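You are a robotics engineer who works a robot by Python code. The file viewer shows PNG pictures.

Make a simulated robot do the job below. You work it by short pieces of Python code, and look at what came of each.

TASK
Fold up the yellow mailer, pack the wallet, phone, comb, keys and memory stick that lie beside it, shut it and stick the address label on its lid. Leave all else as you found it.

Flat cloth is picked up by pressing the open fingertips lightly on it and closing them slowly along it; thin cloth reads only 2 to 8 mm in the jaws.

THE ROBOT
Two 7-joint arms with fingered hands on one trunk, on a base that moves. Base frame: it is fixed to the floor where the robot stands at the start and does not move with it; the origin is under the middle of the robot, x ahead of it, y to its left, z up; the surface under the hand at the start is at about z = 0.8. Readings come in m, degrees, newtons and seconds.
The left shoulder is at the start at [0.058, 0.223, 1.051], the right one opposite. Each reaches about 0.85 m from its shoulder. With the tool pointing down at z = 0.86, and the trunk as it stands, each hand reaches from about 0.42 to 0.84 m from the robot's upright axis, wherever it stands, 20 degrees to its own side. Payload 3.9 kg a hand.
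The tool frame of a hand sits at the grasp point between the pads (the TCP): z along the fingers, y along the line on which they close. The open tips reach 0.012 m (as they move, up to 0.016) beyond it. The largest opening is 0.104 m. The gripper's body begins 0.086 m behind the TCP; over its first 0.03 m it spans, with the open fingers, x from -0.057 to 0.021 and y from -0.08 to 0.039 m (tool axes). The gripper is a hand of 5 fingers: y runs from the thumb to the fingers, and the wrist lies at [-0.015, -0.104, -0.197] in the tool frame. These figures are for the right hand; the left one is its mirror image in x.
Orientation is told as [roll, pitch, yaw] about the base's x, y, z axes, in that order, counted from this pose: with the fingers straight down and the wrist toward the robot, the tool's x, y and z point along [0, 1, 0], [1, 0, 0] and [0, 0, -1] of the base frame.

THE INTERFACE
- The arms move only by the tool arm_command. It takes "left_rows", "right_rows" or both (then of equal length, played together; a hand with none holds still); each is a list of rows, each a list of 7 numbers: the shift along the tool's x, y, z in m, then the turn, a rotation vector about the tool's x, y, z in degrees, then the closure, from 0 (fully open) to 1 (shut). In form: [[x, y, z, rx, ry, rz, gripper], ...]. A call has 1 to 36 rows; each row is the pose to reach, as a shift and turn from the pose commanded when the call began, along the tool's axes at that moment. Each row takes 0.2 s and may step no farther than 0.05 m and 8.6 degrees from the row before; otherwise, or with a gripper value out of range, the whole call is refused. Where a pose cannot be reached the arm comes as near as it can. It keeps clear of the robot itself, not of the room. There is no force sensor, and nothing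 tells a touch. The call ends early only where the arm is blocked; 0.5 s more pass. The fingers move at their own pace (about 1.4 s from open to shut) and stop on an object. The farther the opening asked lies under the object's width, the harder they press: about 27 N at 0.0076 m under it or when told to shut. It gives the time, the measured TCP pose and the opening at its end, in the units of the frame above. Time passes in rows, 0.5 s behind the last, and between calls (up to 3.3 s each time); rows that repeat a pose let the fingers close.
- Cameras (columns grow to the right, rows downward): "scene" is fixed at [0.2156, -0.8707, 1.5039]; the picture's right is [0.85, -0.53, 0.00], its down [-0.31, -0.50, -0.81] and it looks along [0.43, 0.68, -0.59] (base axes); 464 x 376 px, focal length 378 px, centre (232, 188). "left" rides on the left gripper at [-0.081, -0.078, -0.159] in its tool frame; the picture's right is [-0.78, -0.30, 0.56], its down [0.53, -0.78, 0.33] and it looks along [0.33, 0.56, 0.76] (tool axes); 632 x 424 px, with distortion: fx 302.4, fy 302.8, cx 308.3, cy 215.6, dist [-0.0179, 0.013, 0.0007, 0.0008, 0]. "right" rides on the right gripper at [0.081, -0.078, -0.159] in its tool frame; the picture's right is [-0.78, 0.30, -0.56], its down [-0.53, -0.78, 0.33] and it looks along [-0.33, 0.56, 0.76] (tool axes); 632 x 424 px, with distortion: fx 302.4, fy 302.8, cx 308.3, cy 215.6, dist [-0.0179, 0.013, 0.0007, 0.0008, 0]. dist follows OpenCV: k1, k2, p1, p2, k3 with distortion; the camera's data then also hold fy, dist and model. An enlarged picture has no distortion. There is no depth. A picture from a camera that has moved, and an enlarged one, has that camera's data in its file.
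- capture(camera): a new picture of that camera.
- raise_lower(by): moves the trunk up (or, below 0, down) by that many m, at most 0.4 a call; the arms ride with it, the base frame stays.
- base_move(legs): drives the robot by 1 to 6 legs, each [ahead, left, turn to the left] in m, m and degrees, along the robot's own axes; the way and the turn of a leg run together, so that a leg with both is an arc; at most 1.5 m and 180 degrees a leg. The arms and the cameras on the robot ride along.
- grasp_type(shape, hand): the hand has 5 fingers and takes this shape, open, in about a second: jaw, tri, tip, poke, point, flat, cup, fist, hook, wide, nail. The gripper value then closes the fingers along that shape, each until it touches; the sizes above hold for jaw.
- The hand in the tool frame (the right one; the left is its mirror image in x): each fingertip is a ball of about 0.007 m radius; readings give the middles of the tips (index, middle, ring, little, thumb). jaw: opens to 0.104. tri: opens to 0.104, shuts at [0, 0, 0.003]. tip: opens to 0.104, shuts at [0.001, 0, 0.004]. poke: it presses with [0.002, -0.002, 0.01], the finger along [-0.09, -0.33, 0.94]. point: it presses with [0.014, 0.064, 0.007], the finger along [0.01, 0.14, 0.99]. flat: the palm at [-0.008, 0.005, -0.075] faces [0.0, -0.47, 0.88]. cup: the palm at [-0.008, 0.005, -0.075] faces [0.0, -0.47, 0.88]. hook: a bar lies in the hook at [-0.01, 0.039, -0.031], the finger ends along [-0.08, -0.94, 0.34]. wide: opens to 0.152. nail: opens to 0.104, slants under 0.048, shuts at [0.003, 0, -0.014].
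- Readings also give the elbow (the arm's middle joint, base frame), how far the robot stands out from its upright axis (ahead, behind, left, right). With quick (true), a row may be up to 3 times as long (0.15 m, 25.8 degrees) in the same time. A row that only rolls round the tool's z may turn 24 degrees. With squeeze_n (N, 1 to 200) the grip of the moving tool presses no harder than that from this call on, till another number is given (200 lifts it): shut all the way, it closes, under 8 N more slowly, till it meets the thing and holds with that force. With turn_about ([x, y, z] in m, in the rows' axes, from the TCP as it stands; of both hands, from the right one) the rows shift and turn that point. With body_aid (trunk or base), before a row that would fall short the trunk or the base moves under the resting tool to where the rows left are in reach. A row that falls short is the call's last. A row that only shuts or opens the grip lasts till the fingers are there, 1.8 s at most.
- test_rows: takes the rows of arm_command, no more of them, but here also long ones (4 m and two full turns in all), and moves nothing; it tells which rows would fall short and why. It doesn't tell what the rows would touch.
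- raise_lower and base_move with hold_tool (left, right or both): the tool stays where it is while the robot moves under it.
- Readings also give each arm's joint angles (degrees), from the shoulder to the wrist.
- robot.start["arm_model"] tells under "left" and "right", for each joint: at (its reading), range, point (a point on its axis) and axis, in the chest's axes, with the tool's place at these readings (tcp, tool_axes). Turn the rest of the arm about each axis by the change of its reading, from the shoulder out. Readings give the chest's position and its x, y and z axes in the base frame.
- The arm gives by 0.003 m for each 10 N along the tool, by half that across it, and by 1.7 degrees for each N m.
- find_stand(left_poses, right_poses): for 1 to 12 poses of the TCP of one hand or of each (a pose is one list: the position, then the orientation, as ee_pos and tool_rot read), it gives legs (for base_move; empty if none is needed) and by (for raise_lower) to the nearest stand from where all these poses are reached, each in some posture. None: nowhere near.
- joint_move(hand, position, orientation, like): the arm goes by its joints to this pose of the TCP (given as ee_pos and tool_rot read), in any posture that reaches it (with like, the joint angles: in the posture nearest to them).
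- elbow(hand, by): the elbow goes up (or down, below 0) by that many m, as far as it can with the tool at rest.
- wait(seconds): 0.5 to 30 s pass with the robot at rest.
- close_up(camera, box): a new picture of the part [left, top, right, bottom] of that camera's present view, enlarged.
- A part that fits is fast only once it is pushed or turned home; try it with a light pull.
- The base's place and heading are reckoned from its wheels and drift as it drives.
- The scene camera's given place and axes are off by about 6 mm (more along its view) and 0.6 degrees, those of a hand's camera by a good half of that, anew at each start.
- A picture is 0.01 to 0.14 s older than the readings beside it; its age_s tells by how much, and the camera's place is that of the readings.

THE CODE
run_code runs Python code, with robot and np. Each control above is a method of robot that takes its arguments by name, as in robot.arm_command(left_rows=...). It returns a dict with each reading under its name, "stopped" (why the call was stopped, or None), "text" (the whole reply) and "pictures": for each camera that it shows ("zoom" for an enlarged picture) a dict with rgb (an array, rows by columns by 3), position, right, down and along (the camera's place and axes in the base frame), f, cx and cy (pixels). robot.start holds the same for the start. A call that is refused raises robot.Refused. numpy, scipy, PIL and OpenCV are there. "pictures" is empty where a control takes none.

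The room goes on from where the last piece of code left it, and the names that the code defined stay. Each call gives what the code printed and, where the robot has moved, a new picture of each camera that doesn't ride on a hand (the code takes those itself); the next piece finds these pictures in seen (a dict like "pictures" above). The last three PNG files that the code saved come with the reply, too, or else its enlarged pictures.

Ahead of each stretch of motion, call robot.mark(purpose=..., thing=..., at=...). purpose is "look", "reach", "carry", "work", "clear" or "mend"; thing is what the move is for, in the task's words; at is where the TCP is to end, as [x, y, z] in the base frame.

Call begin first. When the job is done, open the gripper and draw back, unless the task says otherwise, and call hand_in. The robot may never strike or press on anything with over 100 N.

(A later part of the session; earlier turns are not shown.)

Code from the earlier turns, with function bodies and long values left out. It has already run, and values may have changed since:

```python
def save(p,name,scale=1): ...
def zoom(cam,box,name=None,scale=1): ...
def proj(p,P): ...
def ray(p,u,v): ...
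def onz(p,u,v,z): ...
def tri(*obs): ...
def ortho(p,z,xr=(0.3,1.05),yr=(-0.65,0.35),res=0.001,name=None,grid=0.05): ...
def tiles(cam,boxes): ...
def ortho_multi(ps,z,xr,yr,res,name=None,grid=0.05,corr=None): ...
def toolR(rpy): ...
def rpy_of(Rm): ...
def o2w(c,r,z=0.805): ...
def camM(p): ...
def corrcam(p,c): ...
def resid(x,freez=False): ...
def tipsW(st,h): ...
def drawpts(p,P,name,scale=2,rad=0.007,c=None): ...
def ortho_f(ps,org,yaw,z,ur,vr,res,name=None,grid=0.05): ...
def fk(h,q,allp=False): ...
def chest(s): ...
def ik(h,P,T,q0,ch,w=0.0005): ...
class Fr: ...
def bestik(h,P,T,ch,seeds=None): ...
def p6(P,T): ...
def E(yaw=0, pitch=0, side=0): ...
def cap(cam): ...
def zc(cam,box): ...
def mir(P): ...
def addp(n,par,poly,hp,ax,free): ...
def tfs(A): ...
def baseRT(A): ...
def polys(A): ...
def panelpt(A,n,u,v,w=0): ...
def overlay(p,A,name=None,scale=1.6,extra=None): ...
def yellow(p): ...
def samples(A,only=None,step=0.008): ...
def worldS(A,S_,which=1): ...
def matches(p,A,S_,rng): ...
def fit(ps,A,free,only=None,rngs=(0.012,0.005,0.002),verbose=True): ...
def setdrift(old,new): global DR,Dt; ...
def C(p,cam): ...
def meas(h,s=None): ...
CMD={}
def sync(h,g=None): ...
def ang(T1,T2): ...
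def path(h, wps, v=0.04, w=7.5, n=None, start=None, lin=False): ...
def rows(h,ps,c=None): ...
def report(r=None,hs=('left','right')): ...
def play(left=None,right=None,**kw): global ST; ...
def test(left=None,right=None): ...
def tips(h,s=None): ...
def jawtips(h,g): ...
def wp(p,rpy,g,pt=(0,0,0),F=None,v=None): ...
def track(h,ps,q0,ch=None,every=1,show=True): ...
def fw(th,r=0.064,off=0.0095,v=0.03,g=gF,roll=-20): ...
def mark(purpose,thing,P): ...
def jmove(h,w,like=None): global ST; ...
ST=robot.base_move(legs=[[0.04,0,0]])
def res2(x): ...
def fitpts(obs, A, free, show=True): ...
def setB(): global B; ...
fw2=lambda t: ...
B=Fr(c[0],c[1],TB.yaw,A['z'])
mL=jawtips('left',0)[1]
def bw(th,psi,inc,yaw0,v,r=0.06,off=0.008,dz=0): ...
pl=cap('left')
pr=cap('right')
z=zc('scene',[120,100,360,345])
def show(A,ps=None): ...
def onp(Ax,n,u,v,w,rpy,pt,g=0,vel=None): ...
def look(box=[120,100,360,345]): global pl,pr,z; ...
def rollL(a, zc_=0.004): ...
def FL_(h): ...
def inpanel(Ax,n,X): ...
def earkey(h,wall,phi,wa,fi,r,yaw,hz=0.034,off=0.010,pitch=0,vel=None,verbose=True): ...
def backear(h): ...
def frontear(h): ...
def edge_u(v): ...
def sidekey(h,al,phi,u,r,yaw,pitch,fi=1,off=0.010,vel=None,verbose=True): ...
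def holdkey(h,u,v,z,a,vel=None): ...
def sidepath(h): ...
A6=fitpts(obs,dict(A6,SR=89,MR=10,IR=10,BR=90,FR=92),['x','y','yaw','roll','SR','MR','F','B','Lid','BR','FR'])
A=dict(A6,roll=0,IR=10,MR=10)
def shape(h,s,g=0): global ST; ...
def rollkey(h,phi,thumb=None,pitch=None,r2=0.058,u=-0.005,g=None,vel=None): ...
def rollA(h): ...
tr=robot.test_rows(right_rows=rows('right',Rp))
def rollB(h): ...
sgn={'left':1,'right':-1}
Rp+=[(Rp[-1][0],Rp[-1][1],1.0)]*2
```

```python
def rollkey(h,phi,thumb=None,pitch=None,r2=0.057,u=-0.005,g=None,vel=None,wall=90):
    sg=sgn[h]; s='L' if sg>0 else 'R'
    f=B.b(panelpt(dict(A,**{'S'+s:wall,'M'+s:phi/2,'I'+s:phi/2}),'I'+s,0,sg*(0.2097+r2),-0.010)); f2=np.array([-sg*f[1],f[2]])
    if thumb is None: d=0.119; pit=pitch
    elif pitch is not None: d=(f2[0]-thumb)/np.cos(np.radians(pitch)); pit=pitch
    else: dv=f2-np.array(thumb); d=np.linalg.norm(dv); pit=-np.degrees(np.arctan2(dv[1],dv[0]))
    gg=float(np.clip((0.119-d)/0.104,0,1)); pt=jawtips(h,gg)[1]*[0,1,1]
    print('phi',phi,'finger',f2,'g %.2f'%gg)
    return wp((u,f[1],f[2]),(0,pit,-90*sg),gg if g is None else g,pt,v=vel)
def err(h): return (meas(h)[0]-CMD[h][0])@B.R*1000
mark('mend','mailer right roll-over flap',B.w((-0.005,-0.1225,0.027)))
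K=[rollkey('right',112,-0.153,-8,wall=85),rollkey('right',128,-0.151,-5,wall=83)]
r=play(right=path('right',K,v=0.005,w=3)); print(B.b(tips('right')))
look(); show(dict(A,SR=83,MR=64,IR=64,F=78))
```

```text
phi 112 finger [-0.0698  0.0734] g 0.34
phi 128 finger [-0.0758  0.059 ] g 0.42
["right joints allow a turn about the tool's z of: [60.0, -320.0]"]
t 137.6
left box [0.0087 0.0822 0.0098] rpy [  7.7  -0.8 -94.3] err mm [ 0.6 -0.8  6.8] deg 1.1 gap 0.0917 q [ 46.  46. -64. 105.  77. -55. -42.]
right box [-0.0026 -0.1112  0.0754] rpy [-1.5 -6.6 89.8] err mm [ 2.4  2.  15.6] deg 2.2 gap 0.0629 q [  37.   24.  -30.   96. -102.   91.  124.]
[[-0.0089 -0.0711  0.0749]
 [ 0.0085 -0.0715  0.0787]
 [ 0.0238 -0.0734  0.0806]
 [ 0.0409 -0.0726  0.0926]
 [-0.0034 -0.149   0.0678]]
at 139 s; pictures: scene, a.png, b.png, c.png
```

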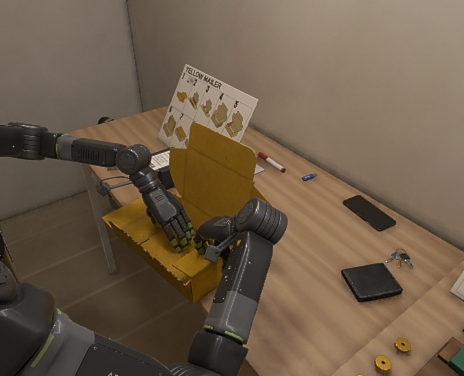

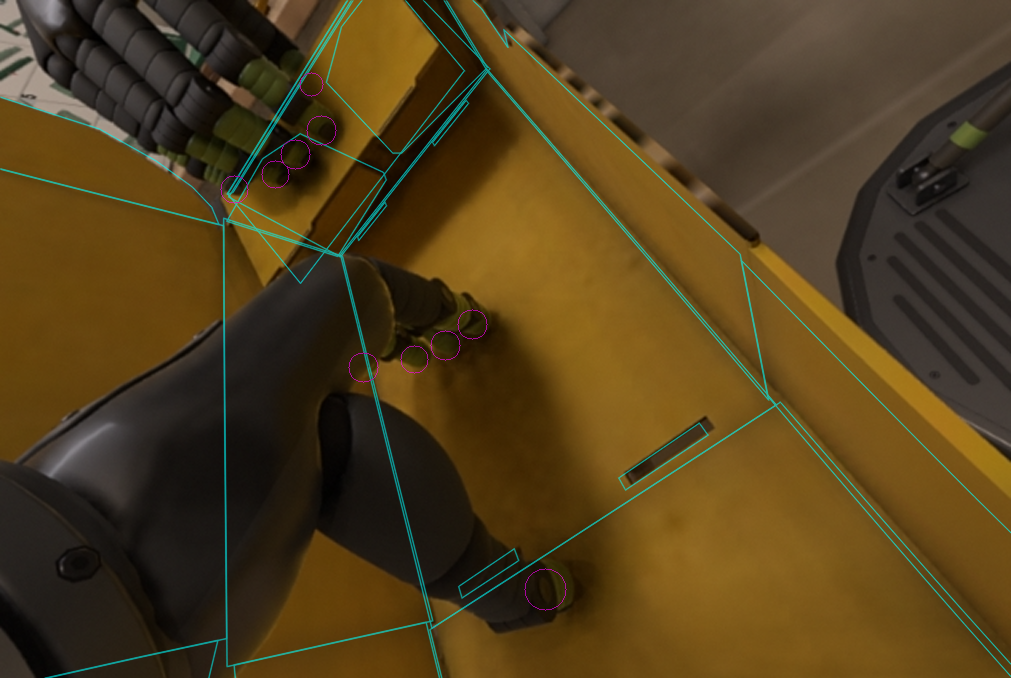

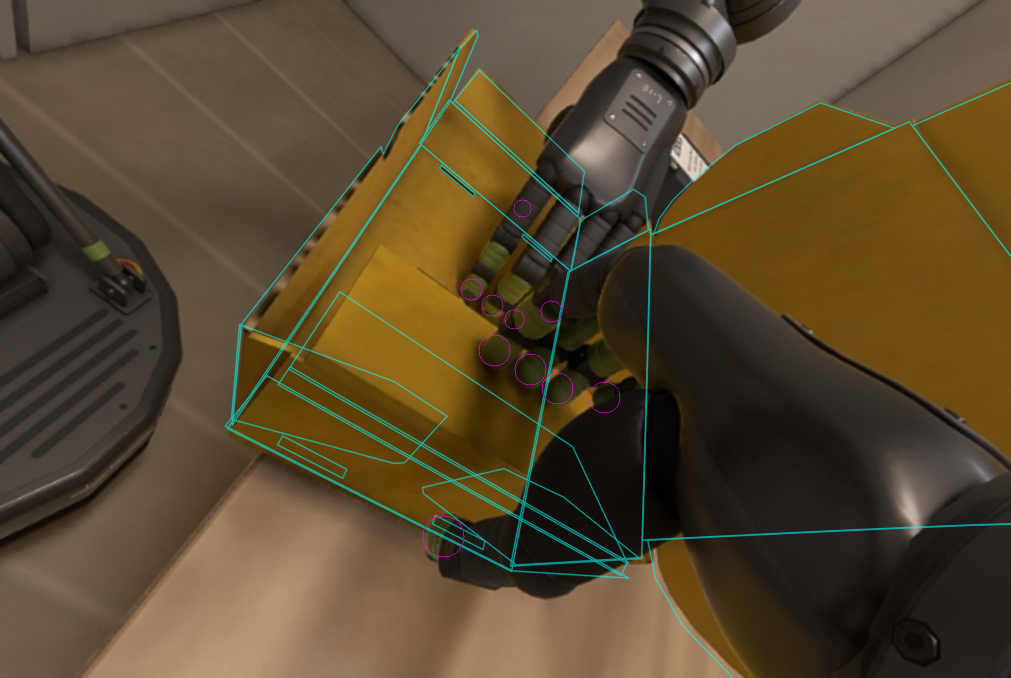

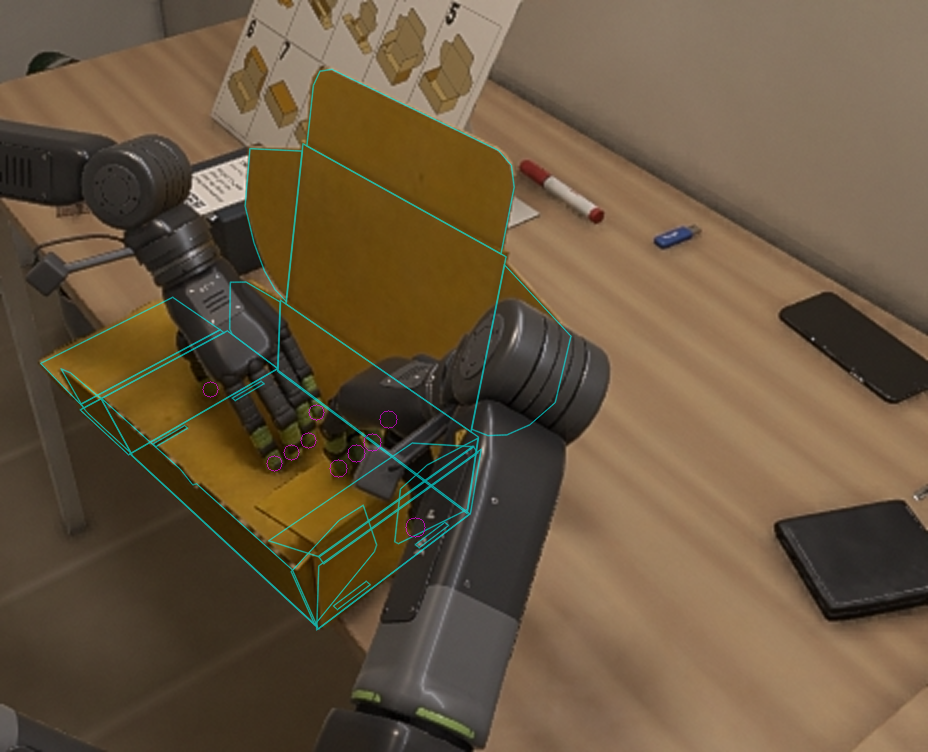

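```python
pR=B.b(CMD['right'][0])
Rp=path('right',[wp(pR+[0,0.004,0.02],(0,-6,90),0.46)],v=0.008)
pL=B.b(CMD['left'][0])
Lp=[CMD['left']]*2+path('left',[holdkey('left',0.012,0.08,0.03,7,0.015),wp((-0.01,0.07,0.10),(0,3,-75),0),wp((-0.06,0.045,0.105),(-2,6,-12),0),wp((-0.006,0.04,0.05),(-4,7,0),0,mL),wp((0.004,0.04,0.016),(-4,7,0),0,mL,v=0.012),wp((0.006,0.04,0.001),(-4,7,0),0,mL,v=0.004)],v=0.03,w=8.2)
for p in Lp[2:]: print(np.round(B.b(p[0]+jawtips('left',0)[[0,3,4]]@p[1].T),3).tolist())
tr=robot.test_rows(left_rows=rows('left',Lp)); print(len(Lp),tr['text'])
if 'every row' in tr['text']:
    mark('mend','mailer front wall',Lp[-1][0])
    r=play(Lp,Rp); look(); print(B.b(tips('left'))); print(B.b(tips('right')))
    show(dict(A,SR=86,MR=50,IR=55,F=89))
```

```text
[[0.003, 0.023, 0.011], [0.049, 0.023, 0.039], [0.014, 0.142, 0.013]]
[[0.006, 0.021, 0.028], [0.052, 0.023, 0.055], [0.012, 0.14, 0.029]]
[[0.006, 0.018, 0.056], [0.053, 0.024, 0.082], [0.001, 0.137, 0.059]]
[[0.001, 0.013, 0.088], [0.048, 0.024, 0.111], [-0.017, 0.131, 0.093]]
[[-0.0, 0.011, 0.095], [0.046, 0.027, 0.116], [-0.033, 0.125, 0.102]]
[[-0.001, 0.01, 0.096], [0.043, 0.033, 0.117], [-0.048, 0.119, 0.103]]
[[-0.001, 0.012, 0.096], [0.039, 0.04, 0.117], [-0.063, 0.113, 0.105]]
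[[-0.002, 0.014, 0.097], [0.034, 0.048, 0.118], [-0.077, 0.106, 0.106]]
[[-0.003, 0.017, 0.097], [0.029, 0.056, 0.118], [-0.09, 0.097, 0.107]]
[[-0.003, 0.021, 0.097], [0.022, 0.063, 0.117], [-0.101, 0.088, 0.108]]
[[-0.004, 0.024, 0.097], [0.016, 0.069, 0.117], [-0.11, 0.077, 0.108]]
[[-0.004, 0.026, 0.096], [0.009, 0.074, 0.117], [-0.116, 0.064, 0.109]]
[[-0.005, 0.025, 0.087], [0.003, 0.075, 0.107], [-0.121, 0.048, 0.1]]
[[-0.006, 0.023, 0.053], [-0.005, 0.073, 0.072], [-0.124, 0.03, 0.068]]
[[-0.004, 0.023, 0.038], [-0.003, 0.074, 0.057], [-0.122, 0.029, 0.053]]
[[0.001, 0.023, 0.027], [0.001, 0.074, 0.045], [-0.117, 0.029, 0.042]]
[[0.004, 0.023, 0.019], [0.004, 0.074, 0.037], [-0.114, 0.029, 0.034]]
[[0.005, 0.023, 0.013], [0.005, 0.074, 0.032], [-0.113, 0.029, 0.028]]
[[0.006, 0.023, 0.008], [0.006, 0.074, 0.027], [-0.112, 0.029, 0.023]]
[[0.006, 0.023, 0.005], [0.006, 0.074, 0.023], [-0.112, 0.029, 0.02]]
[[0.006, 0.023, 0.003], [0.007, 0.074, 0.022], [-0.112, 0.029, 0.018]]
23 every row is in reach
left fingertips at the last pose, as now bent (base frame): [[0.485, -0.221, 0.812], [0.483, -0.204, 0.81], [0.48, -0.187, 0.811], [0.476, -0.171, 0.83], [0.375, -0.239, 0.826]]
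["left joints allow a turn about the tool's z of: [260.0, -20.0]", "right joints allow a turn about the tool's z of: [60.0, -320.0]"]
t 146.7
left box [-0.0489  0.0284  0.0174] rpy [-5.   6.3 -0.2] err mm [ 3.1 -0.9  4.5] deg 1.2 gap 0.1035 q [ 40.  28. -69. 123.  16. -99.  83.]
right box [-0.0065 -0.1115  0.0764] rpy [ 0.3 -4.4 89.8] err mm [-1.5 -2.3 -3.4] deg 1.6 gap 0.0559 q [  38.   24.  -31.   97. -103.   93.  126.]
[[ 0.009   0.0211  0.0087]
 [ 0.0088  0.0387  0.0061]
 [ 0.0109  0.0559  0.0069]
 [ 0.0099  0.0724  0.0261]
 [-0.1073  0.0296  0.0221]]
[[-0.0132 -0.0765  0.075 ]
 [ 0.0041 -0.0765  0.0754]
 [ 0.0197 -0.0759  0.079 ]
 [ 0.0368 -0.074   0.0912]
 [-0.007  -0.1481  0.071 ]]
at 147 s; pictures: scene, a.png, b.png, c.png
```

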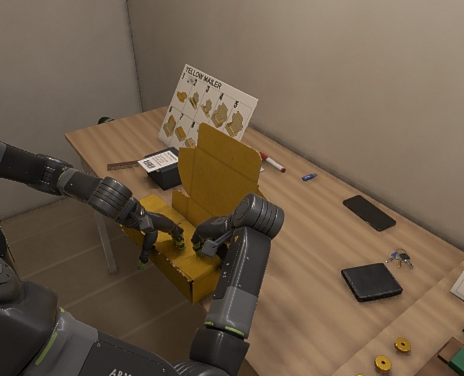

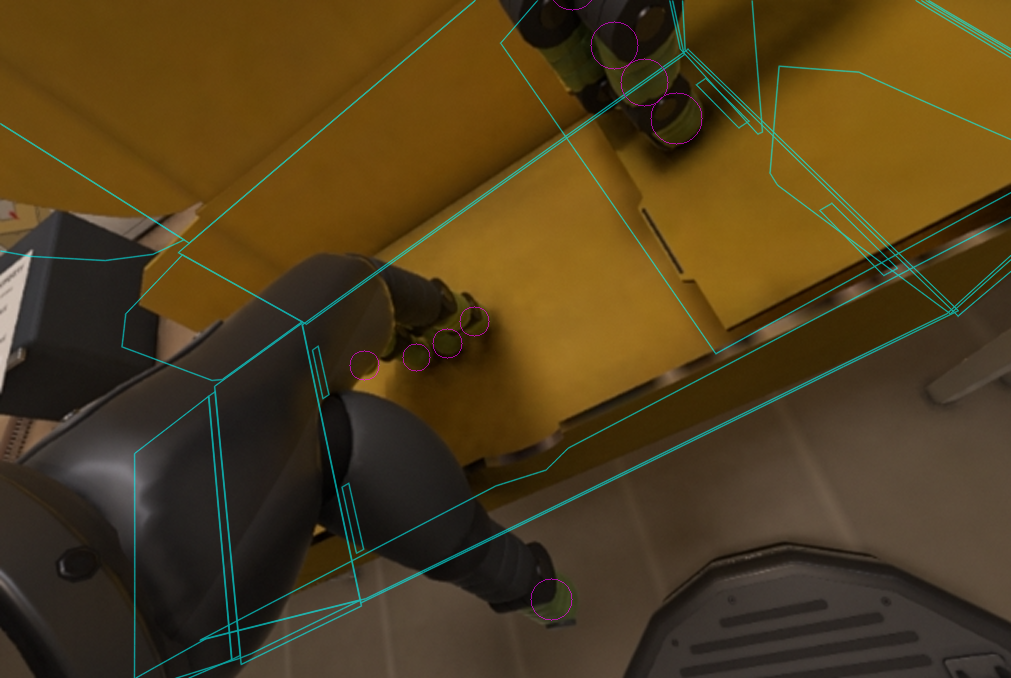

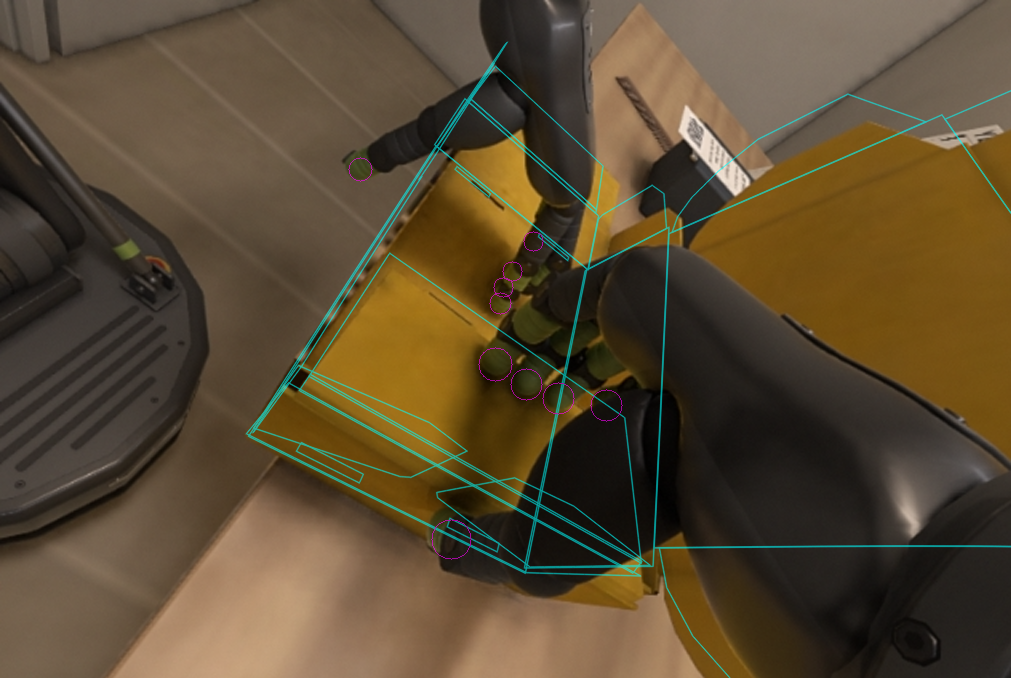

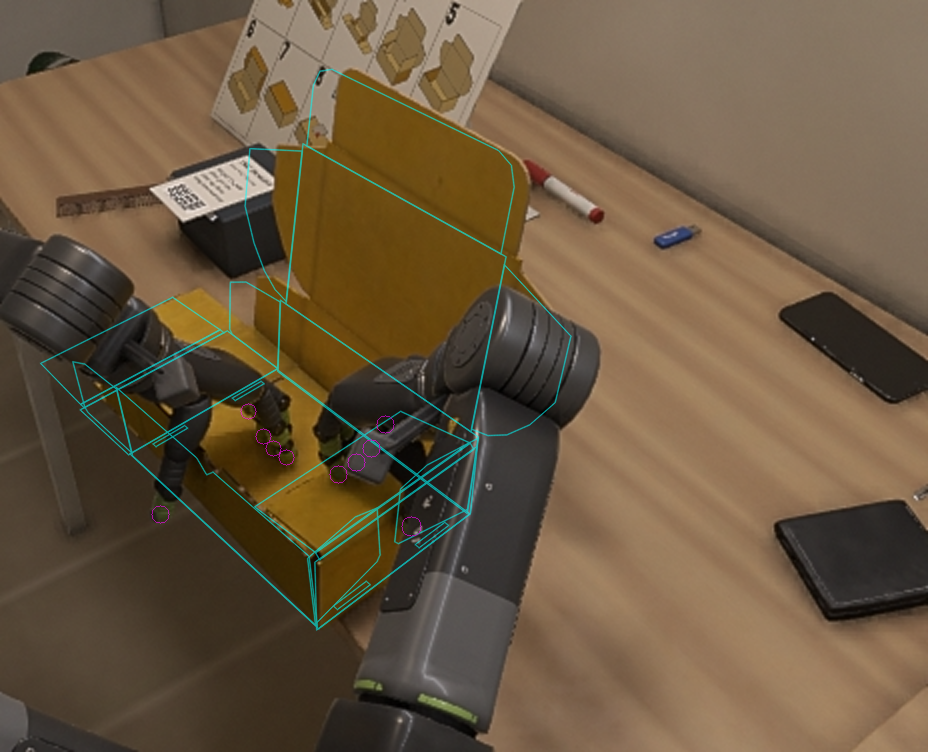

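```python
zr1=zc('right',[140,190,260,290]); zr2=zc('right',[350,310,470,400]); 
save(zr1,'a.png',1.6); save(zr2,'b.png',1.6); zs=zc('scene',[150,205,270,315]); save(zs,'c.png',2.2)
```

```text
at 147 s; pictures: a.png, b.png, c.png
```

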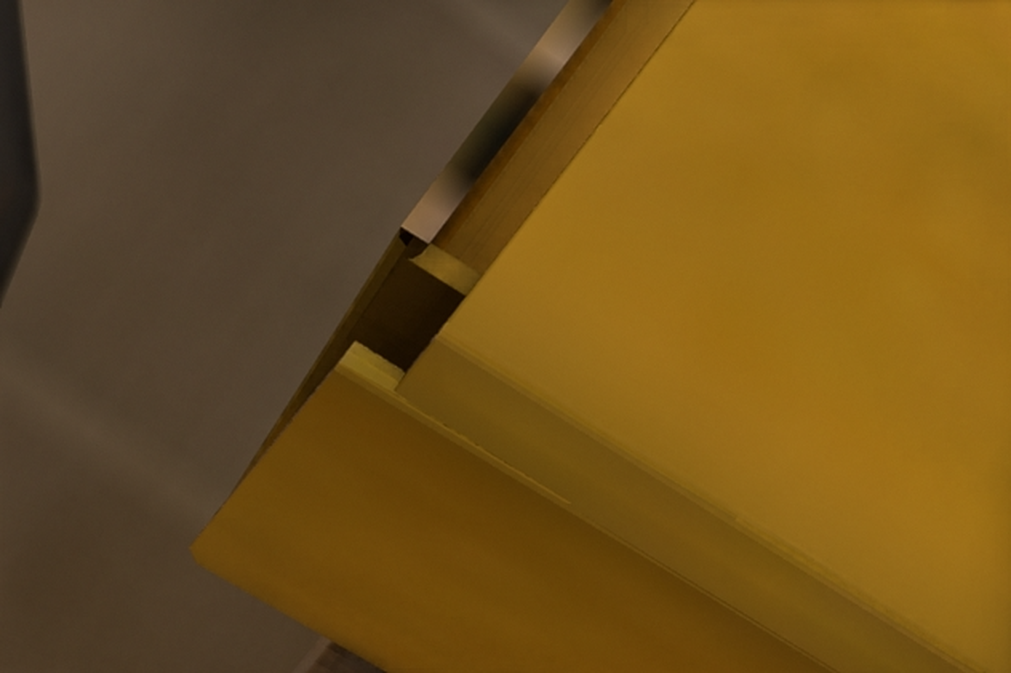

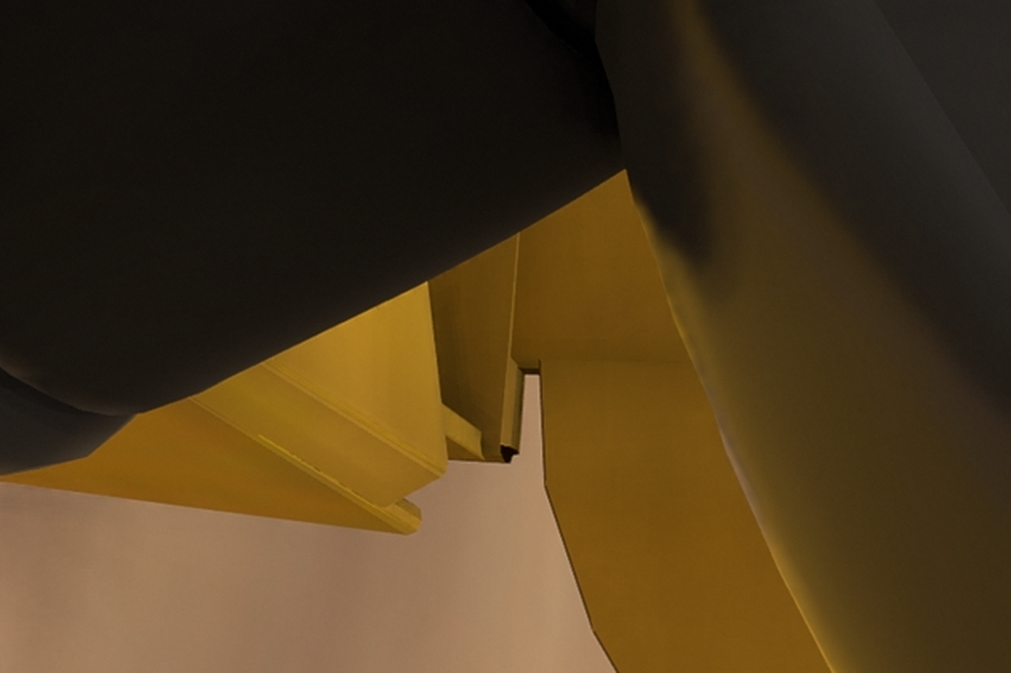

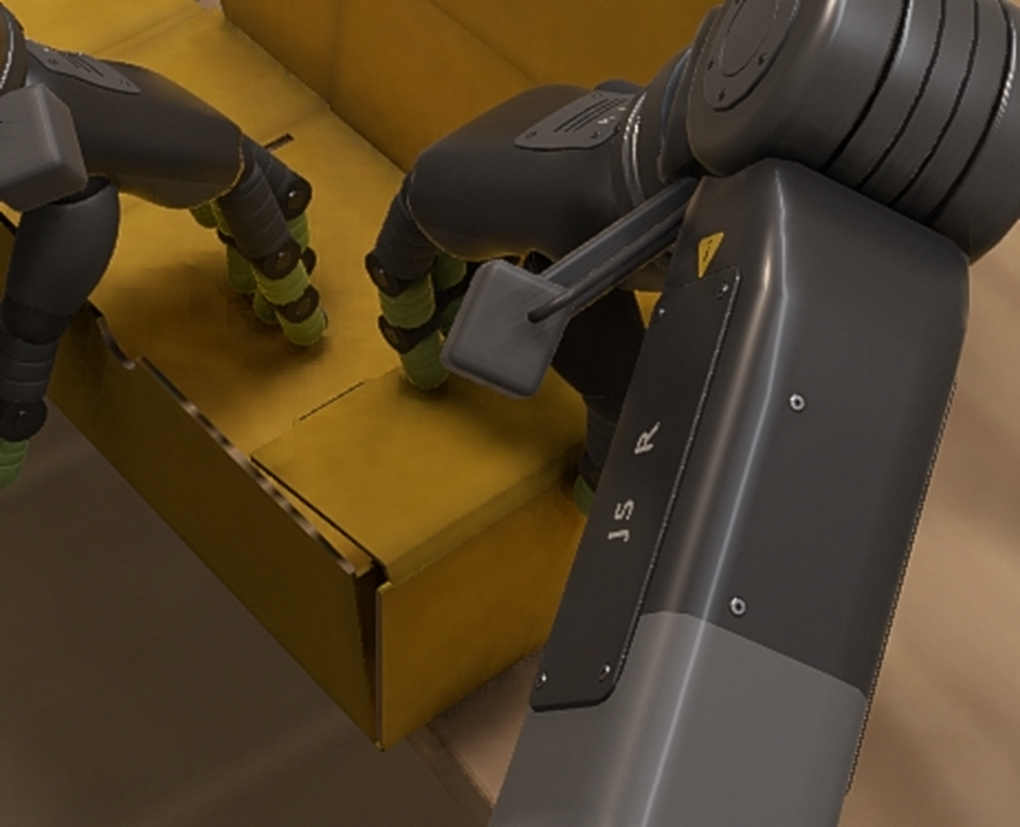

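```python
obs=[(zr1,1.6,(196,549),'SR',-0.08,-0.125),(zr1,1.6,(357,344),'SR',-0.08,-0.2035),(zr1,1.6,(428,242),'F',-0.1565,-0.1225),(zr2,1.6,(502,446),'B',0.1565,-0.1225),(zr2,1.6,(408,498),'SR',0.08,-0.2035),(zs,2.2,(381,746),'SR',-0.08,-0.125),(zs,2.2,(377,587),'SR',-0.08,-0.2035),(zs,2.2,(362,570),'F',-0.1565,-0.1225),(zs,2.2,(143,357),'F',-0.1565,-0.0105),(zs,2.2,(289,135),'base',0.058,0.119),(zs,2.2,(252,459),'IR',-0.073,-0.286),
(pl,1.6,(727,329),'IR',-0.073,-0.286),(pl,1.6,(560,425),'F',-0.1565,-0.0105),(pl,1.6,(200,217),'B',0.1565,0.1225),(pl,1.6,(143,270),'BL',0.1505,0.173),(z,2,(195,288),'IL',0.073,0.286),(z,2,(277,146),'DL',0.279,0.183),(z,2,(521,257),'Lid',0.3095,-0.1145),(pr,1.6,(869,123),'DL',0.279,0.183)]
A6=fitpts(obs,dict(A,SR=85,MR=50,IR=55,F=87),['x','y','yaw','SR','MR','F','B','Lid'])
A=dict(A6); setB(); print(B.b(tips('right'))); print(B.b(tips('left'))); show(A)
```

```text
{'x': 0.4926, 'y': -0.2468, 'yaw': 8.8864, 'SR': 84.2182, 'MR': 55.5912, 'F': 88.2879, 'B': 79.19, 'Lid': -1.0527} res mm [ 0.7  0.4  0.4  1.7  0.2  1.9  1.1  1.1  1.5  1.3 -0.9  1.   0.3  0.8 -1.4  0.3 -1.3 -0.6 -1.1  1.2 -2.   0.6 -1.7  1.3 -0.5 -0.8 -4.4 -1.5 -2.2  1.4  2.2
  3.  -0.2 -0.9  0.6  2.7 -1.3  0.8]
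[[-0.0174 -0.0726  0.075 ]
 [-0.0001 -0.0716  0.0754]
 [ 0.0155 -0.0702  0.079 ]
 [ 0.0324 -0.0674  0.0912]
 [-0.0072 -0.1438  0.071 ]]
[[-0.0006  0.0261  0.0087]
 [-0.0017  0.0436  0.0061]
 [-0.0005  0.0609  0.0069]
 [-0.0025  0.0774  0.0261]
 [-0.1172  0.0281  0.0221]]
at 147 s; pictures: a.png, b.png, c.png
```

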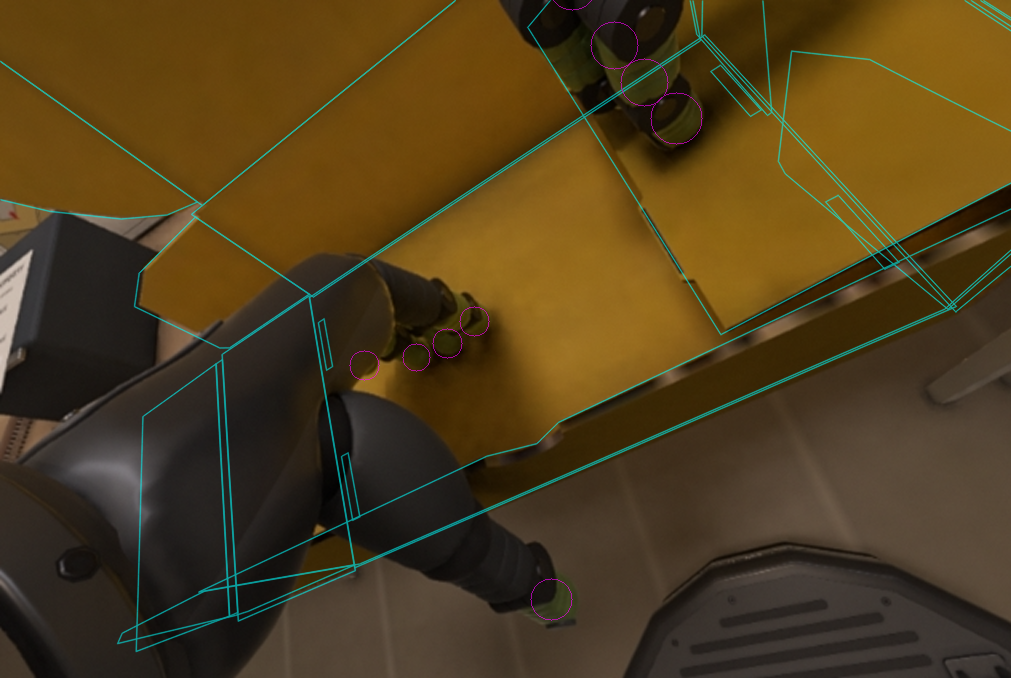

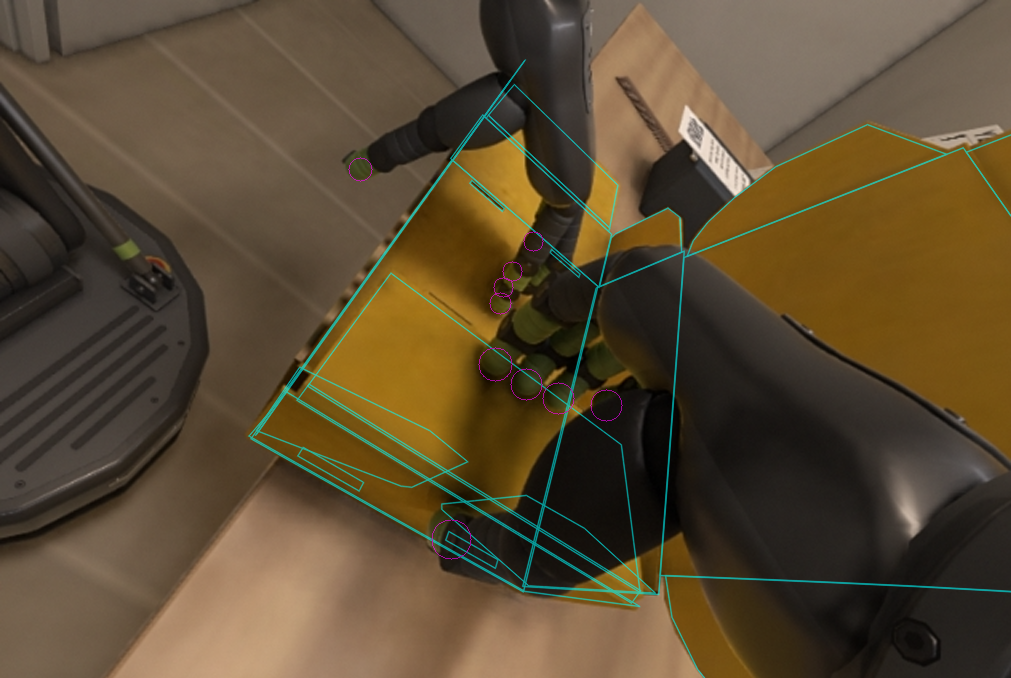

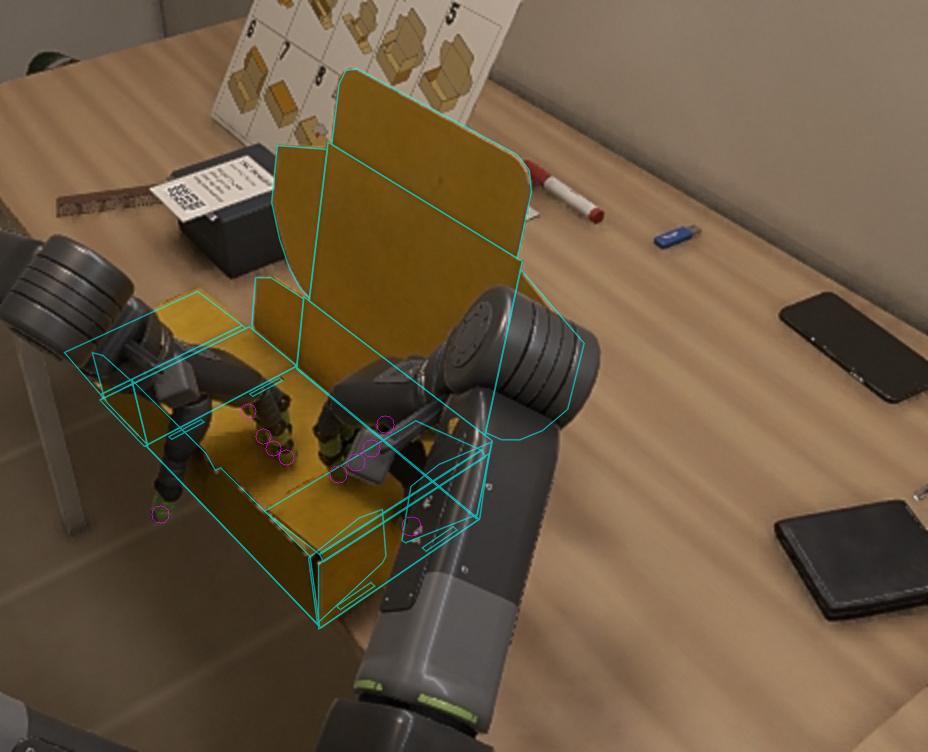

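```python
def guarded(h,keys,lim=5,v=0.004,other=None):
    global ST
    for k in keys:
        ps=path(h,[k],v=v,w=3)
        ST=robot.arm_command(**{h+'_rows':rows(h,ps)}); CMD[h]=ps[-1][:3]; e=err(h)
        print('t',ST['t'],'tcp',B.b(meas(h)[0]),'err',np.round(e,1),'gap',ST[h+'_finger_gap'],'mid tip',B.b(tips(h))[1],'thumb',B.b(tips(h))[4])
        if ST['stopped']: print(ST['stopped']); sync(h); return False
        if np.linalg.norm(e)>lim: return False
    return True
mark('work','mailer right roll-over flap',B.w((-0.005,-0.1225,0.027)))
ok=guarded('right',[rollkey('right',110,-0.139,-5,wall=88),rollkey('right',118,-0.139,-5,wall=88),rollkey('right',126,-0.139,-4,wall=88),rollkey('right',134,-0.139,-3,wall=88),rollkey('right',143,-0.139,-2,wall=88)])
look(); zr2=zc('right',[330,290,480,410]); show(dict(A,SR=88,MR=70,IR=70)); save(zr2,'c.png',1.6)
```

```text
phi 110 finger [-0.0657  0.0725] g 0.44
phi 118 finger [-0.0673  0.0643] g 0.45
phi 126 finger [-0.0699  0.0564] g 0.48
phi 134 finger [-0.0736  0.049 ] g 0.51
phi 143 finger [-0.0789  0.0413] g 0.57
t 147.7 tcp [-0.0086 -0.1041  0.0707] err [-3.6 -1.9 -2.6] gap 0.0581 mid tip [ 0.0022 -0.0674  0.0691] thumb [-0.0081 -0.1411  0.0659]
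t 148.8 tcp [-0.0079 -0.104   0.0611] err [-2.9 -1.  -4.1] gap 0.057 mid tip [ 0.0036 -0.0679  0.0607] thumb [-0.008  -0.1395  0.0559]
at 149 s; pictures: scene, a.png, b.png, c.png
```

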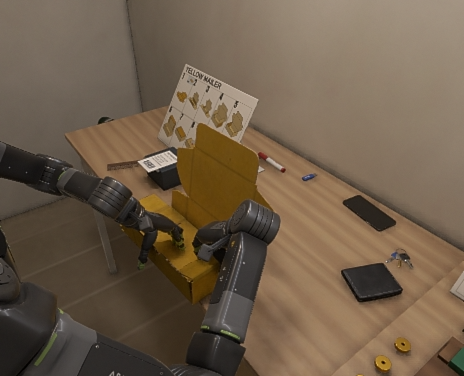

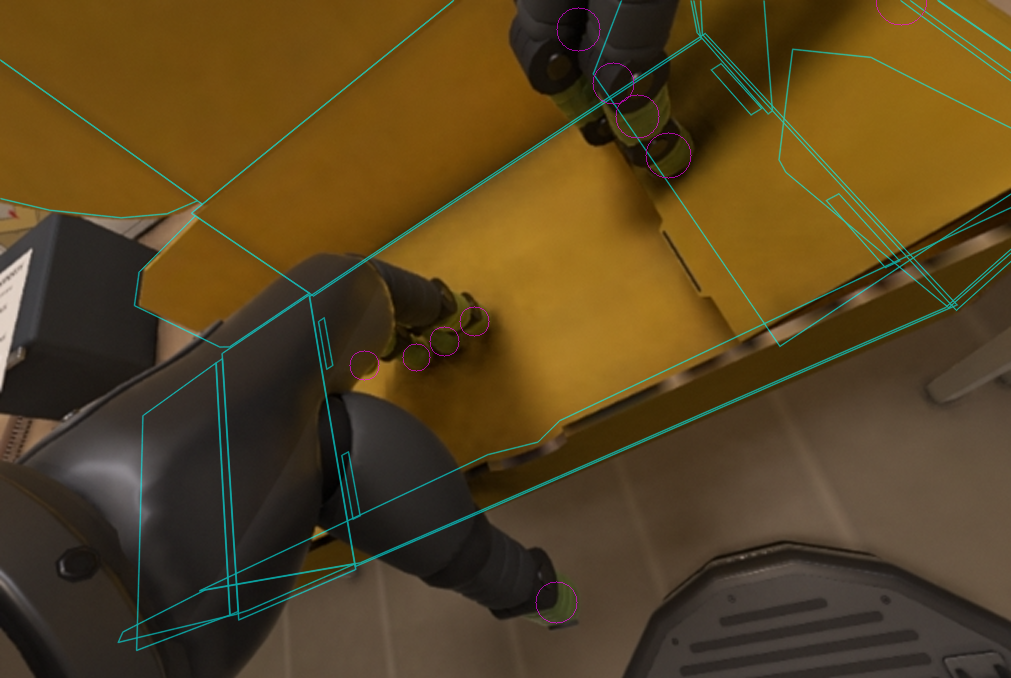

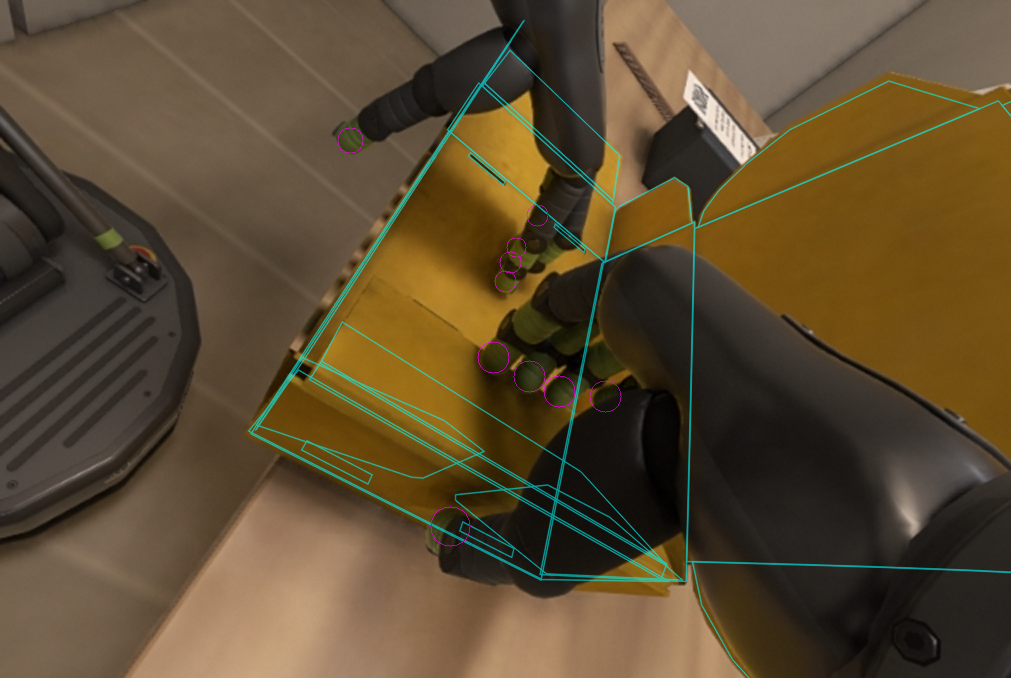

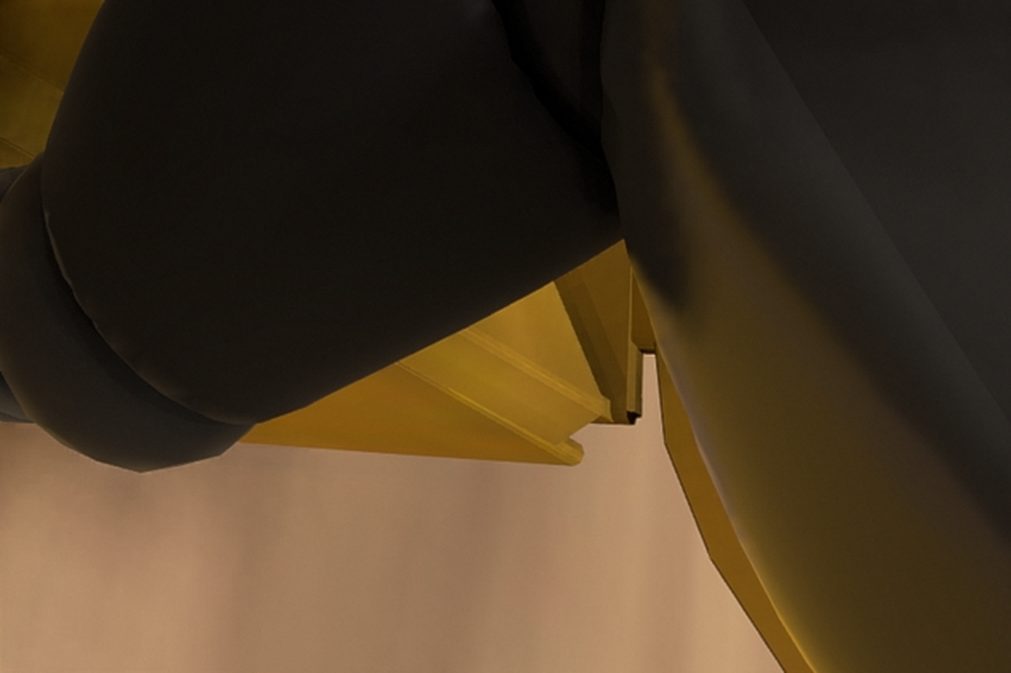

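```python
Pm,Tm=meas('right'); CMD['right']=(Pm-np.array([0,0,0.0005]),Tm,CMD['right'][2])
ok=guarded('right',[rollkey('right',130,-0.136,-4,wall=88),rollkey('right',139,-0.136,-3,wall=88),rollkey('right',148,-0.136,-2,wall=88),rollkey('right',157,-0.136,-1,wall=88),rollkey('right',166,-0.136,0,wall=88)],lim=4.5)
look(); zr2=zc('right',[330,290,480,410]); show(dict(A,SR=88,MR=80,IR=85)); save(zr2,'c.png',1.6)
```

```text
phi 130 finger [-0.0716  0.0526] g 0.52
phi 139 finger [-0.0764  0.0446] g 0.57
phi 148 finger [-0.0823  0.0375] g 0.63
phi 157 finger [-0.0893  0.0313] g 0.69
phi 166 finger [-0.0971  0.0264] g 0.77
t 149.8 tcp [-0.0045 -0.1047  0.0564] err [ 0.5 -1.1  2. ] gap 0.0462 mid tip [ 0.0065 -0.0744  0.0556] thumb [-0.0051 -0.1339  0.0507]
t 150.8 tcp [-0.0034 -0.1061  0.0478] err [ 1.6 -0.2  0.7] gap 0.0436 mid tip [ 0.0072 -0.0766  0.0458] thumb [-0.004  -0.1326  0.0438]
t 151.9 tcp [-0.0046 -0.1075  0.0419] err [0.4 1.4 1.4] gap 0.0375 mid tip [ 0.0061 -0.0805  0.0387] thumb [-0.0041 -0.134   0.0369]
t 153.1 tcp [-0.0039 -0.1127  0.0382] err [ 1.1 -0.5  3.3] gap 0.036 mid tip [ 0.0077 -0.0866  0.0349] thumb [-0.0047 -0.1344  0.0358]
t 154.2 tcp [-0.004  -0.1118  0.0378] err [1.  4.2 7.4] gap 0.0345 mid tip [ 0.0074 -0.0856  0.0342] thumb [-0.0043 -0.1308  0.0358]
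at 156 s; pictures: scene, a.png, b.png, c.png
```

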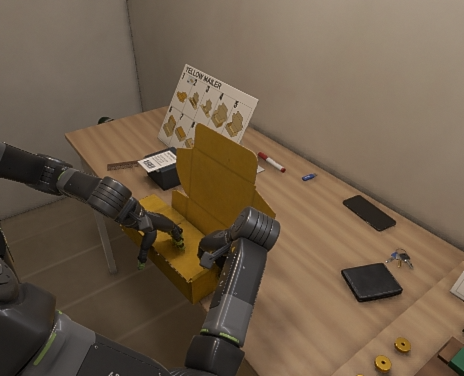

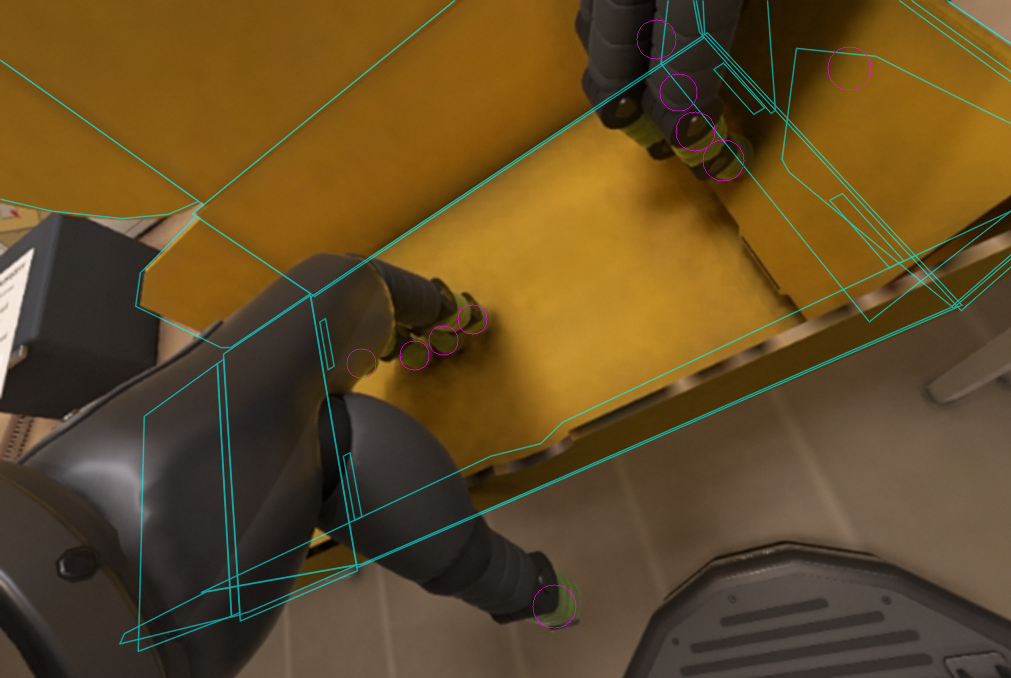

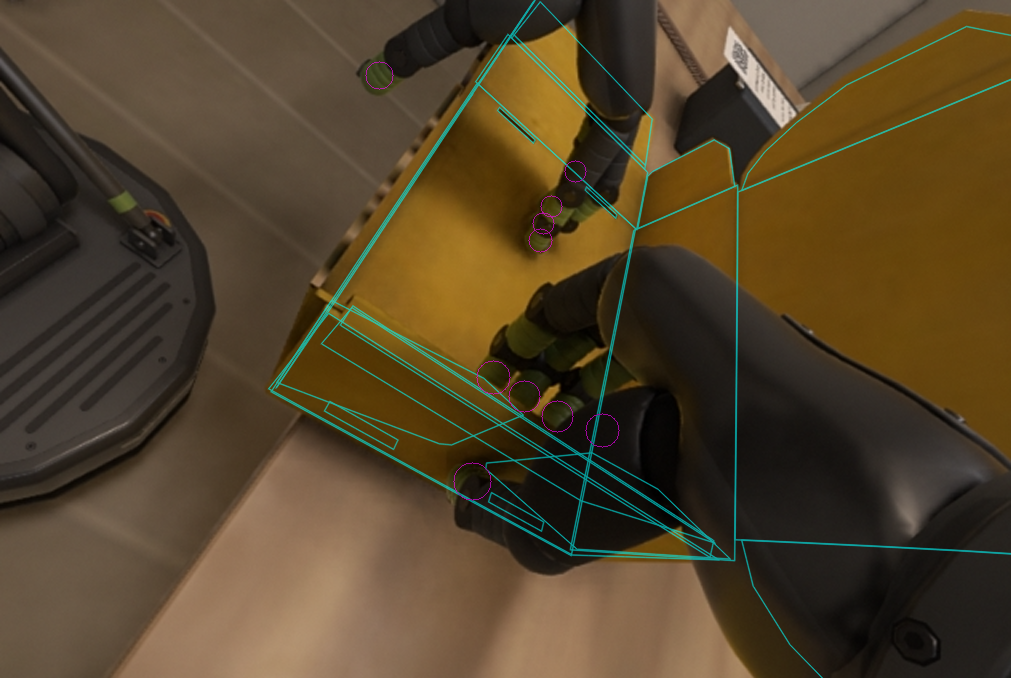

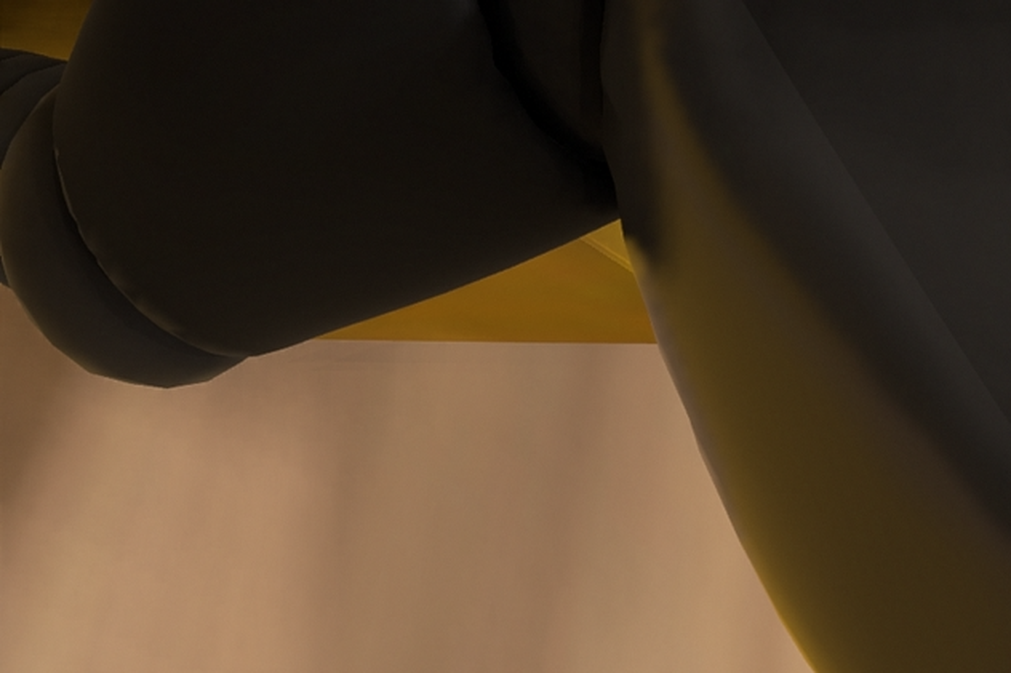

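```python
pR=B.b(CMD['right'][0])
Rp=path('right',[wp(pR+[0,0.002,0.004],rpy_of(B.R.T@CMD['right'][1]),0.72)],v=0.002)
pL=B.b(CMD['left'][0])
Lp=path('left',[wp(pL+[-0.008,0,0.012],(-4,7,0),0,v=0.008),wp(pL+[-0.012,0.03,0.06],(-10,5,0),0),wp((-0.04,0.19,0.085),(-40,0,-3),0),wp((0.012,0.235,0.06),(-65,0,-10),0)],v=0.03,w=8)
for p in Lp: print(np.round(B.b(p[0]+jawtips('left',0)[[0,3,4]]@p[1].T),3).tolist())
tr=robot.test_rows(left_rows=rows('left',Lp)); print(len(Lp),tr['text'])
if 'every row' in tr['text']:
    mark('reach','mailer left ears',Lp[-1][0])
    r=play(Lp,Rp); shape('left','wide'); look(); print(B.b(tips('left'))); print(B.b(tips('right')))
    show(dict(A,SR=88,MR=60,IR=93,F=81,B=80))
```

```text
[[-0.008, 0.026, 0.007], [-0.009, 0.076, 0.026], [-0.126, 0.029, 0.022]]
[[-0.012, 0.025, 0.017], [-0.012, 0.075, 0.035], [-0.13, 0.031, 0.031]]
[[-0.015, 0.037, 0.045], [-0.016, 0.089, 0.061], [-0.134, 0.043, 0.058]]
[[-0.015, 0.056, 0.067], [-0.016, 0.109, 0.079], [-0.133, 0.063, 0.077]]
[[-0.01, 0.08, 0.073], [-0.011, 0.133, 0.08], [-0.129, 0.088, 0.08]]
[[-0.003, 0.109, 0.078], [-0.003, 0.163, 0.079], [-0.122, 0.119, 0.083]]
[[0.005, 0.14, 0.082], [0.005, 0.194, 0.077], [-0.113, 0.151, 0.084]]
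[[0.014, 0.168, 0.085], [0.014, 0.22, 0.074], [-0.105, 0.179, 0.084]]
[[0.022, 0.187, 0.086], [0.024, 0.238, 0.069], [-0.096, 0.2, 0.083]]
[[0.035, 0.201, 0.082], [0.038, 0.249, 0.058], [-0.083, 0.218, 0.079]]
[[0.051, 0.212, 0.074], [0.055, 0.257, 0.044], [-0.066, 0.233, 0.07]]
[[0.069, 0.22, 0.064], [0.074, 0.26, 0.029], [-0.047, 0.244, 0.059]]
12 every row is in reach
left fingertips at the last pose, as now bent (base frame): [[0.527, -0.019, 0.871], [0.528, -0.013, 0.855], [0.53, -0.003, 0.841], [0.527, 0.021, 0.835], [0.409, -0.012, 0.865]]
["left joints allow a turn about the tool's z of: [90.0, -180.0]", "right joints allow a turn about the tool's z of: [60.0, -320.0]"]
t 161.4
left box [0.013  0.2355 0.063 ] rpy [-65.8  -0.2 -10. ] err mm [1.  0.5 3. ] deg 0.8 gap 0.0961 q [ -2.  49.  -5.  93. 117. -51.  -5.]
right box [-0.0033 -0.1135  0.0379] rpy [ 0.   0.  89.8] err mm [1.7 0.5 3.5] deg 0.2 gap 0.0303 q [  36.   25.  -34.   95. -109.   89.  126.]
t 162.5 None [[-0.0062, 0.0824, -0.0138], [0.0122, 0.0803, -0.0106], [0.0287, 0.0787, -0.013], [0.0455, 0.0751, -0.0343], [0.0005, -0.0829, -0.0147]]
[[ 0.0964  0.2294  0.0732]
 [ 0.0952  0.2343  0.0551]
 [ 0.0952  0.2433  0.041 ]
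 [ 0.0963  0.2699  0.0344]
 [-0.0657  0.2615  0.0669]]
[[-0.009  -0.0904  0.0348]
 [ 0.0082 -0.0901  0.0337]
 [ 0.0243 -0.0918  0.0378]
 [ 0.0406 -0.0925  0.0502]
 [-0.0033 -0.1342  0.0349]]
at 162 s; pictures: scene, a.png, b.png, c.png
```

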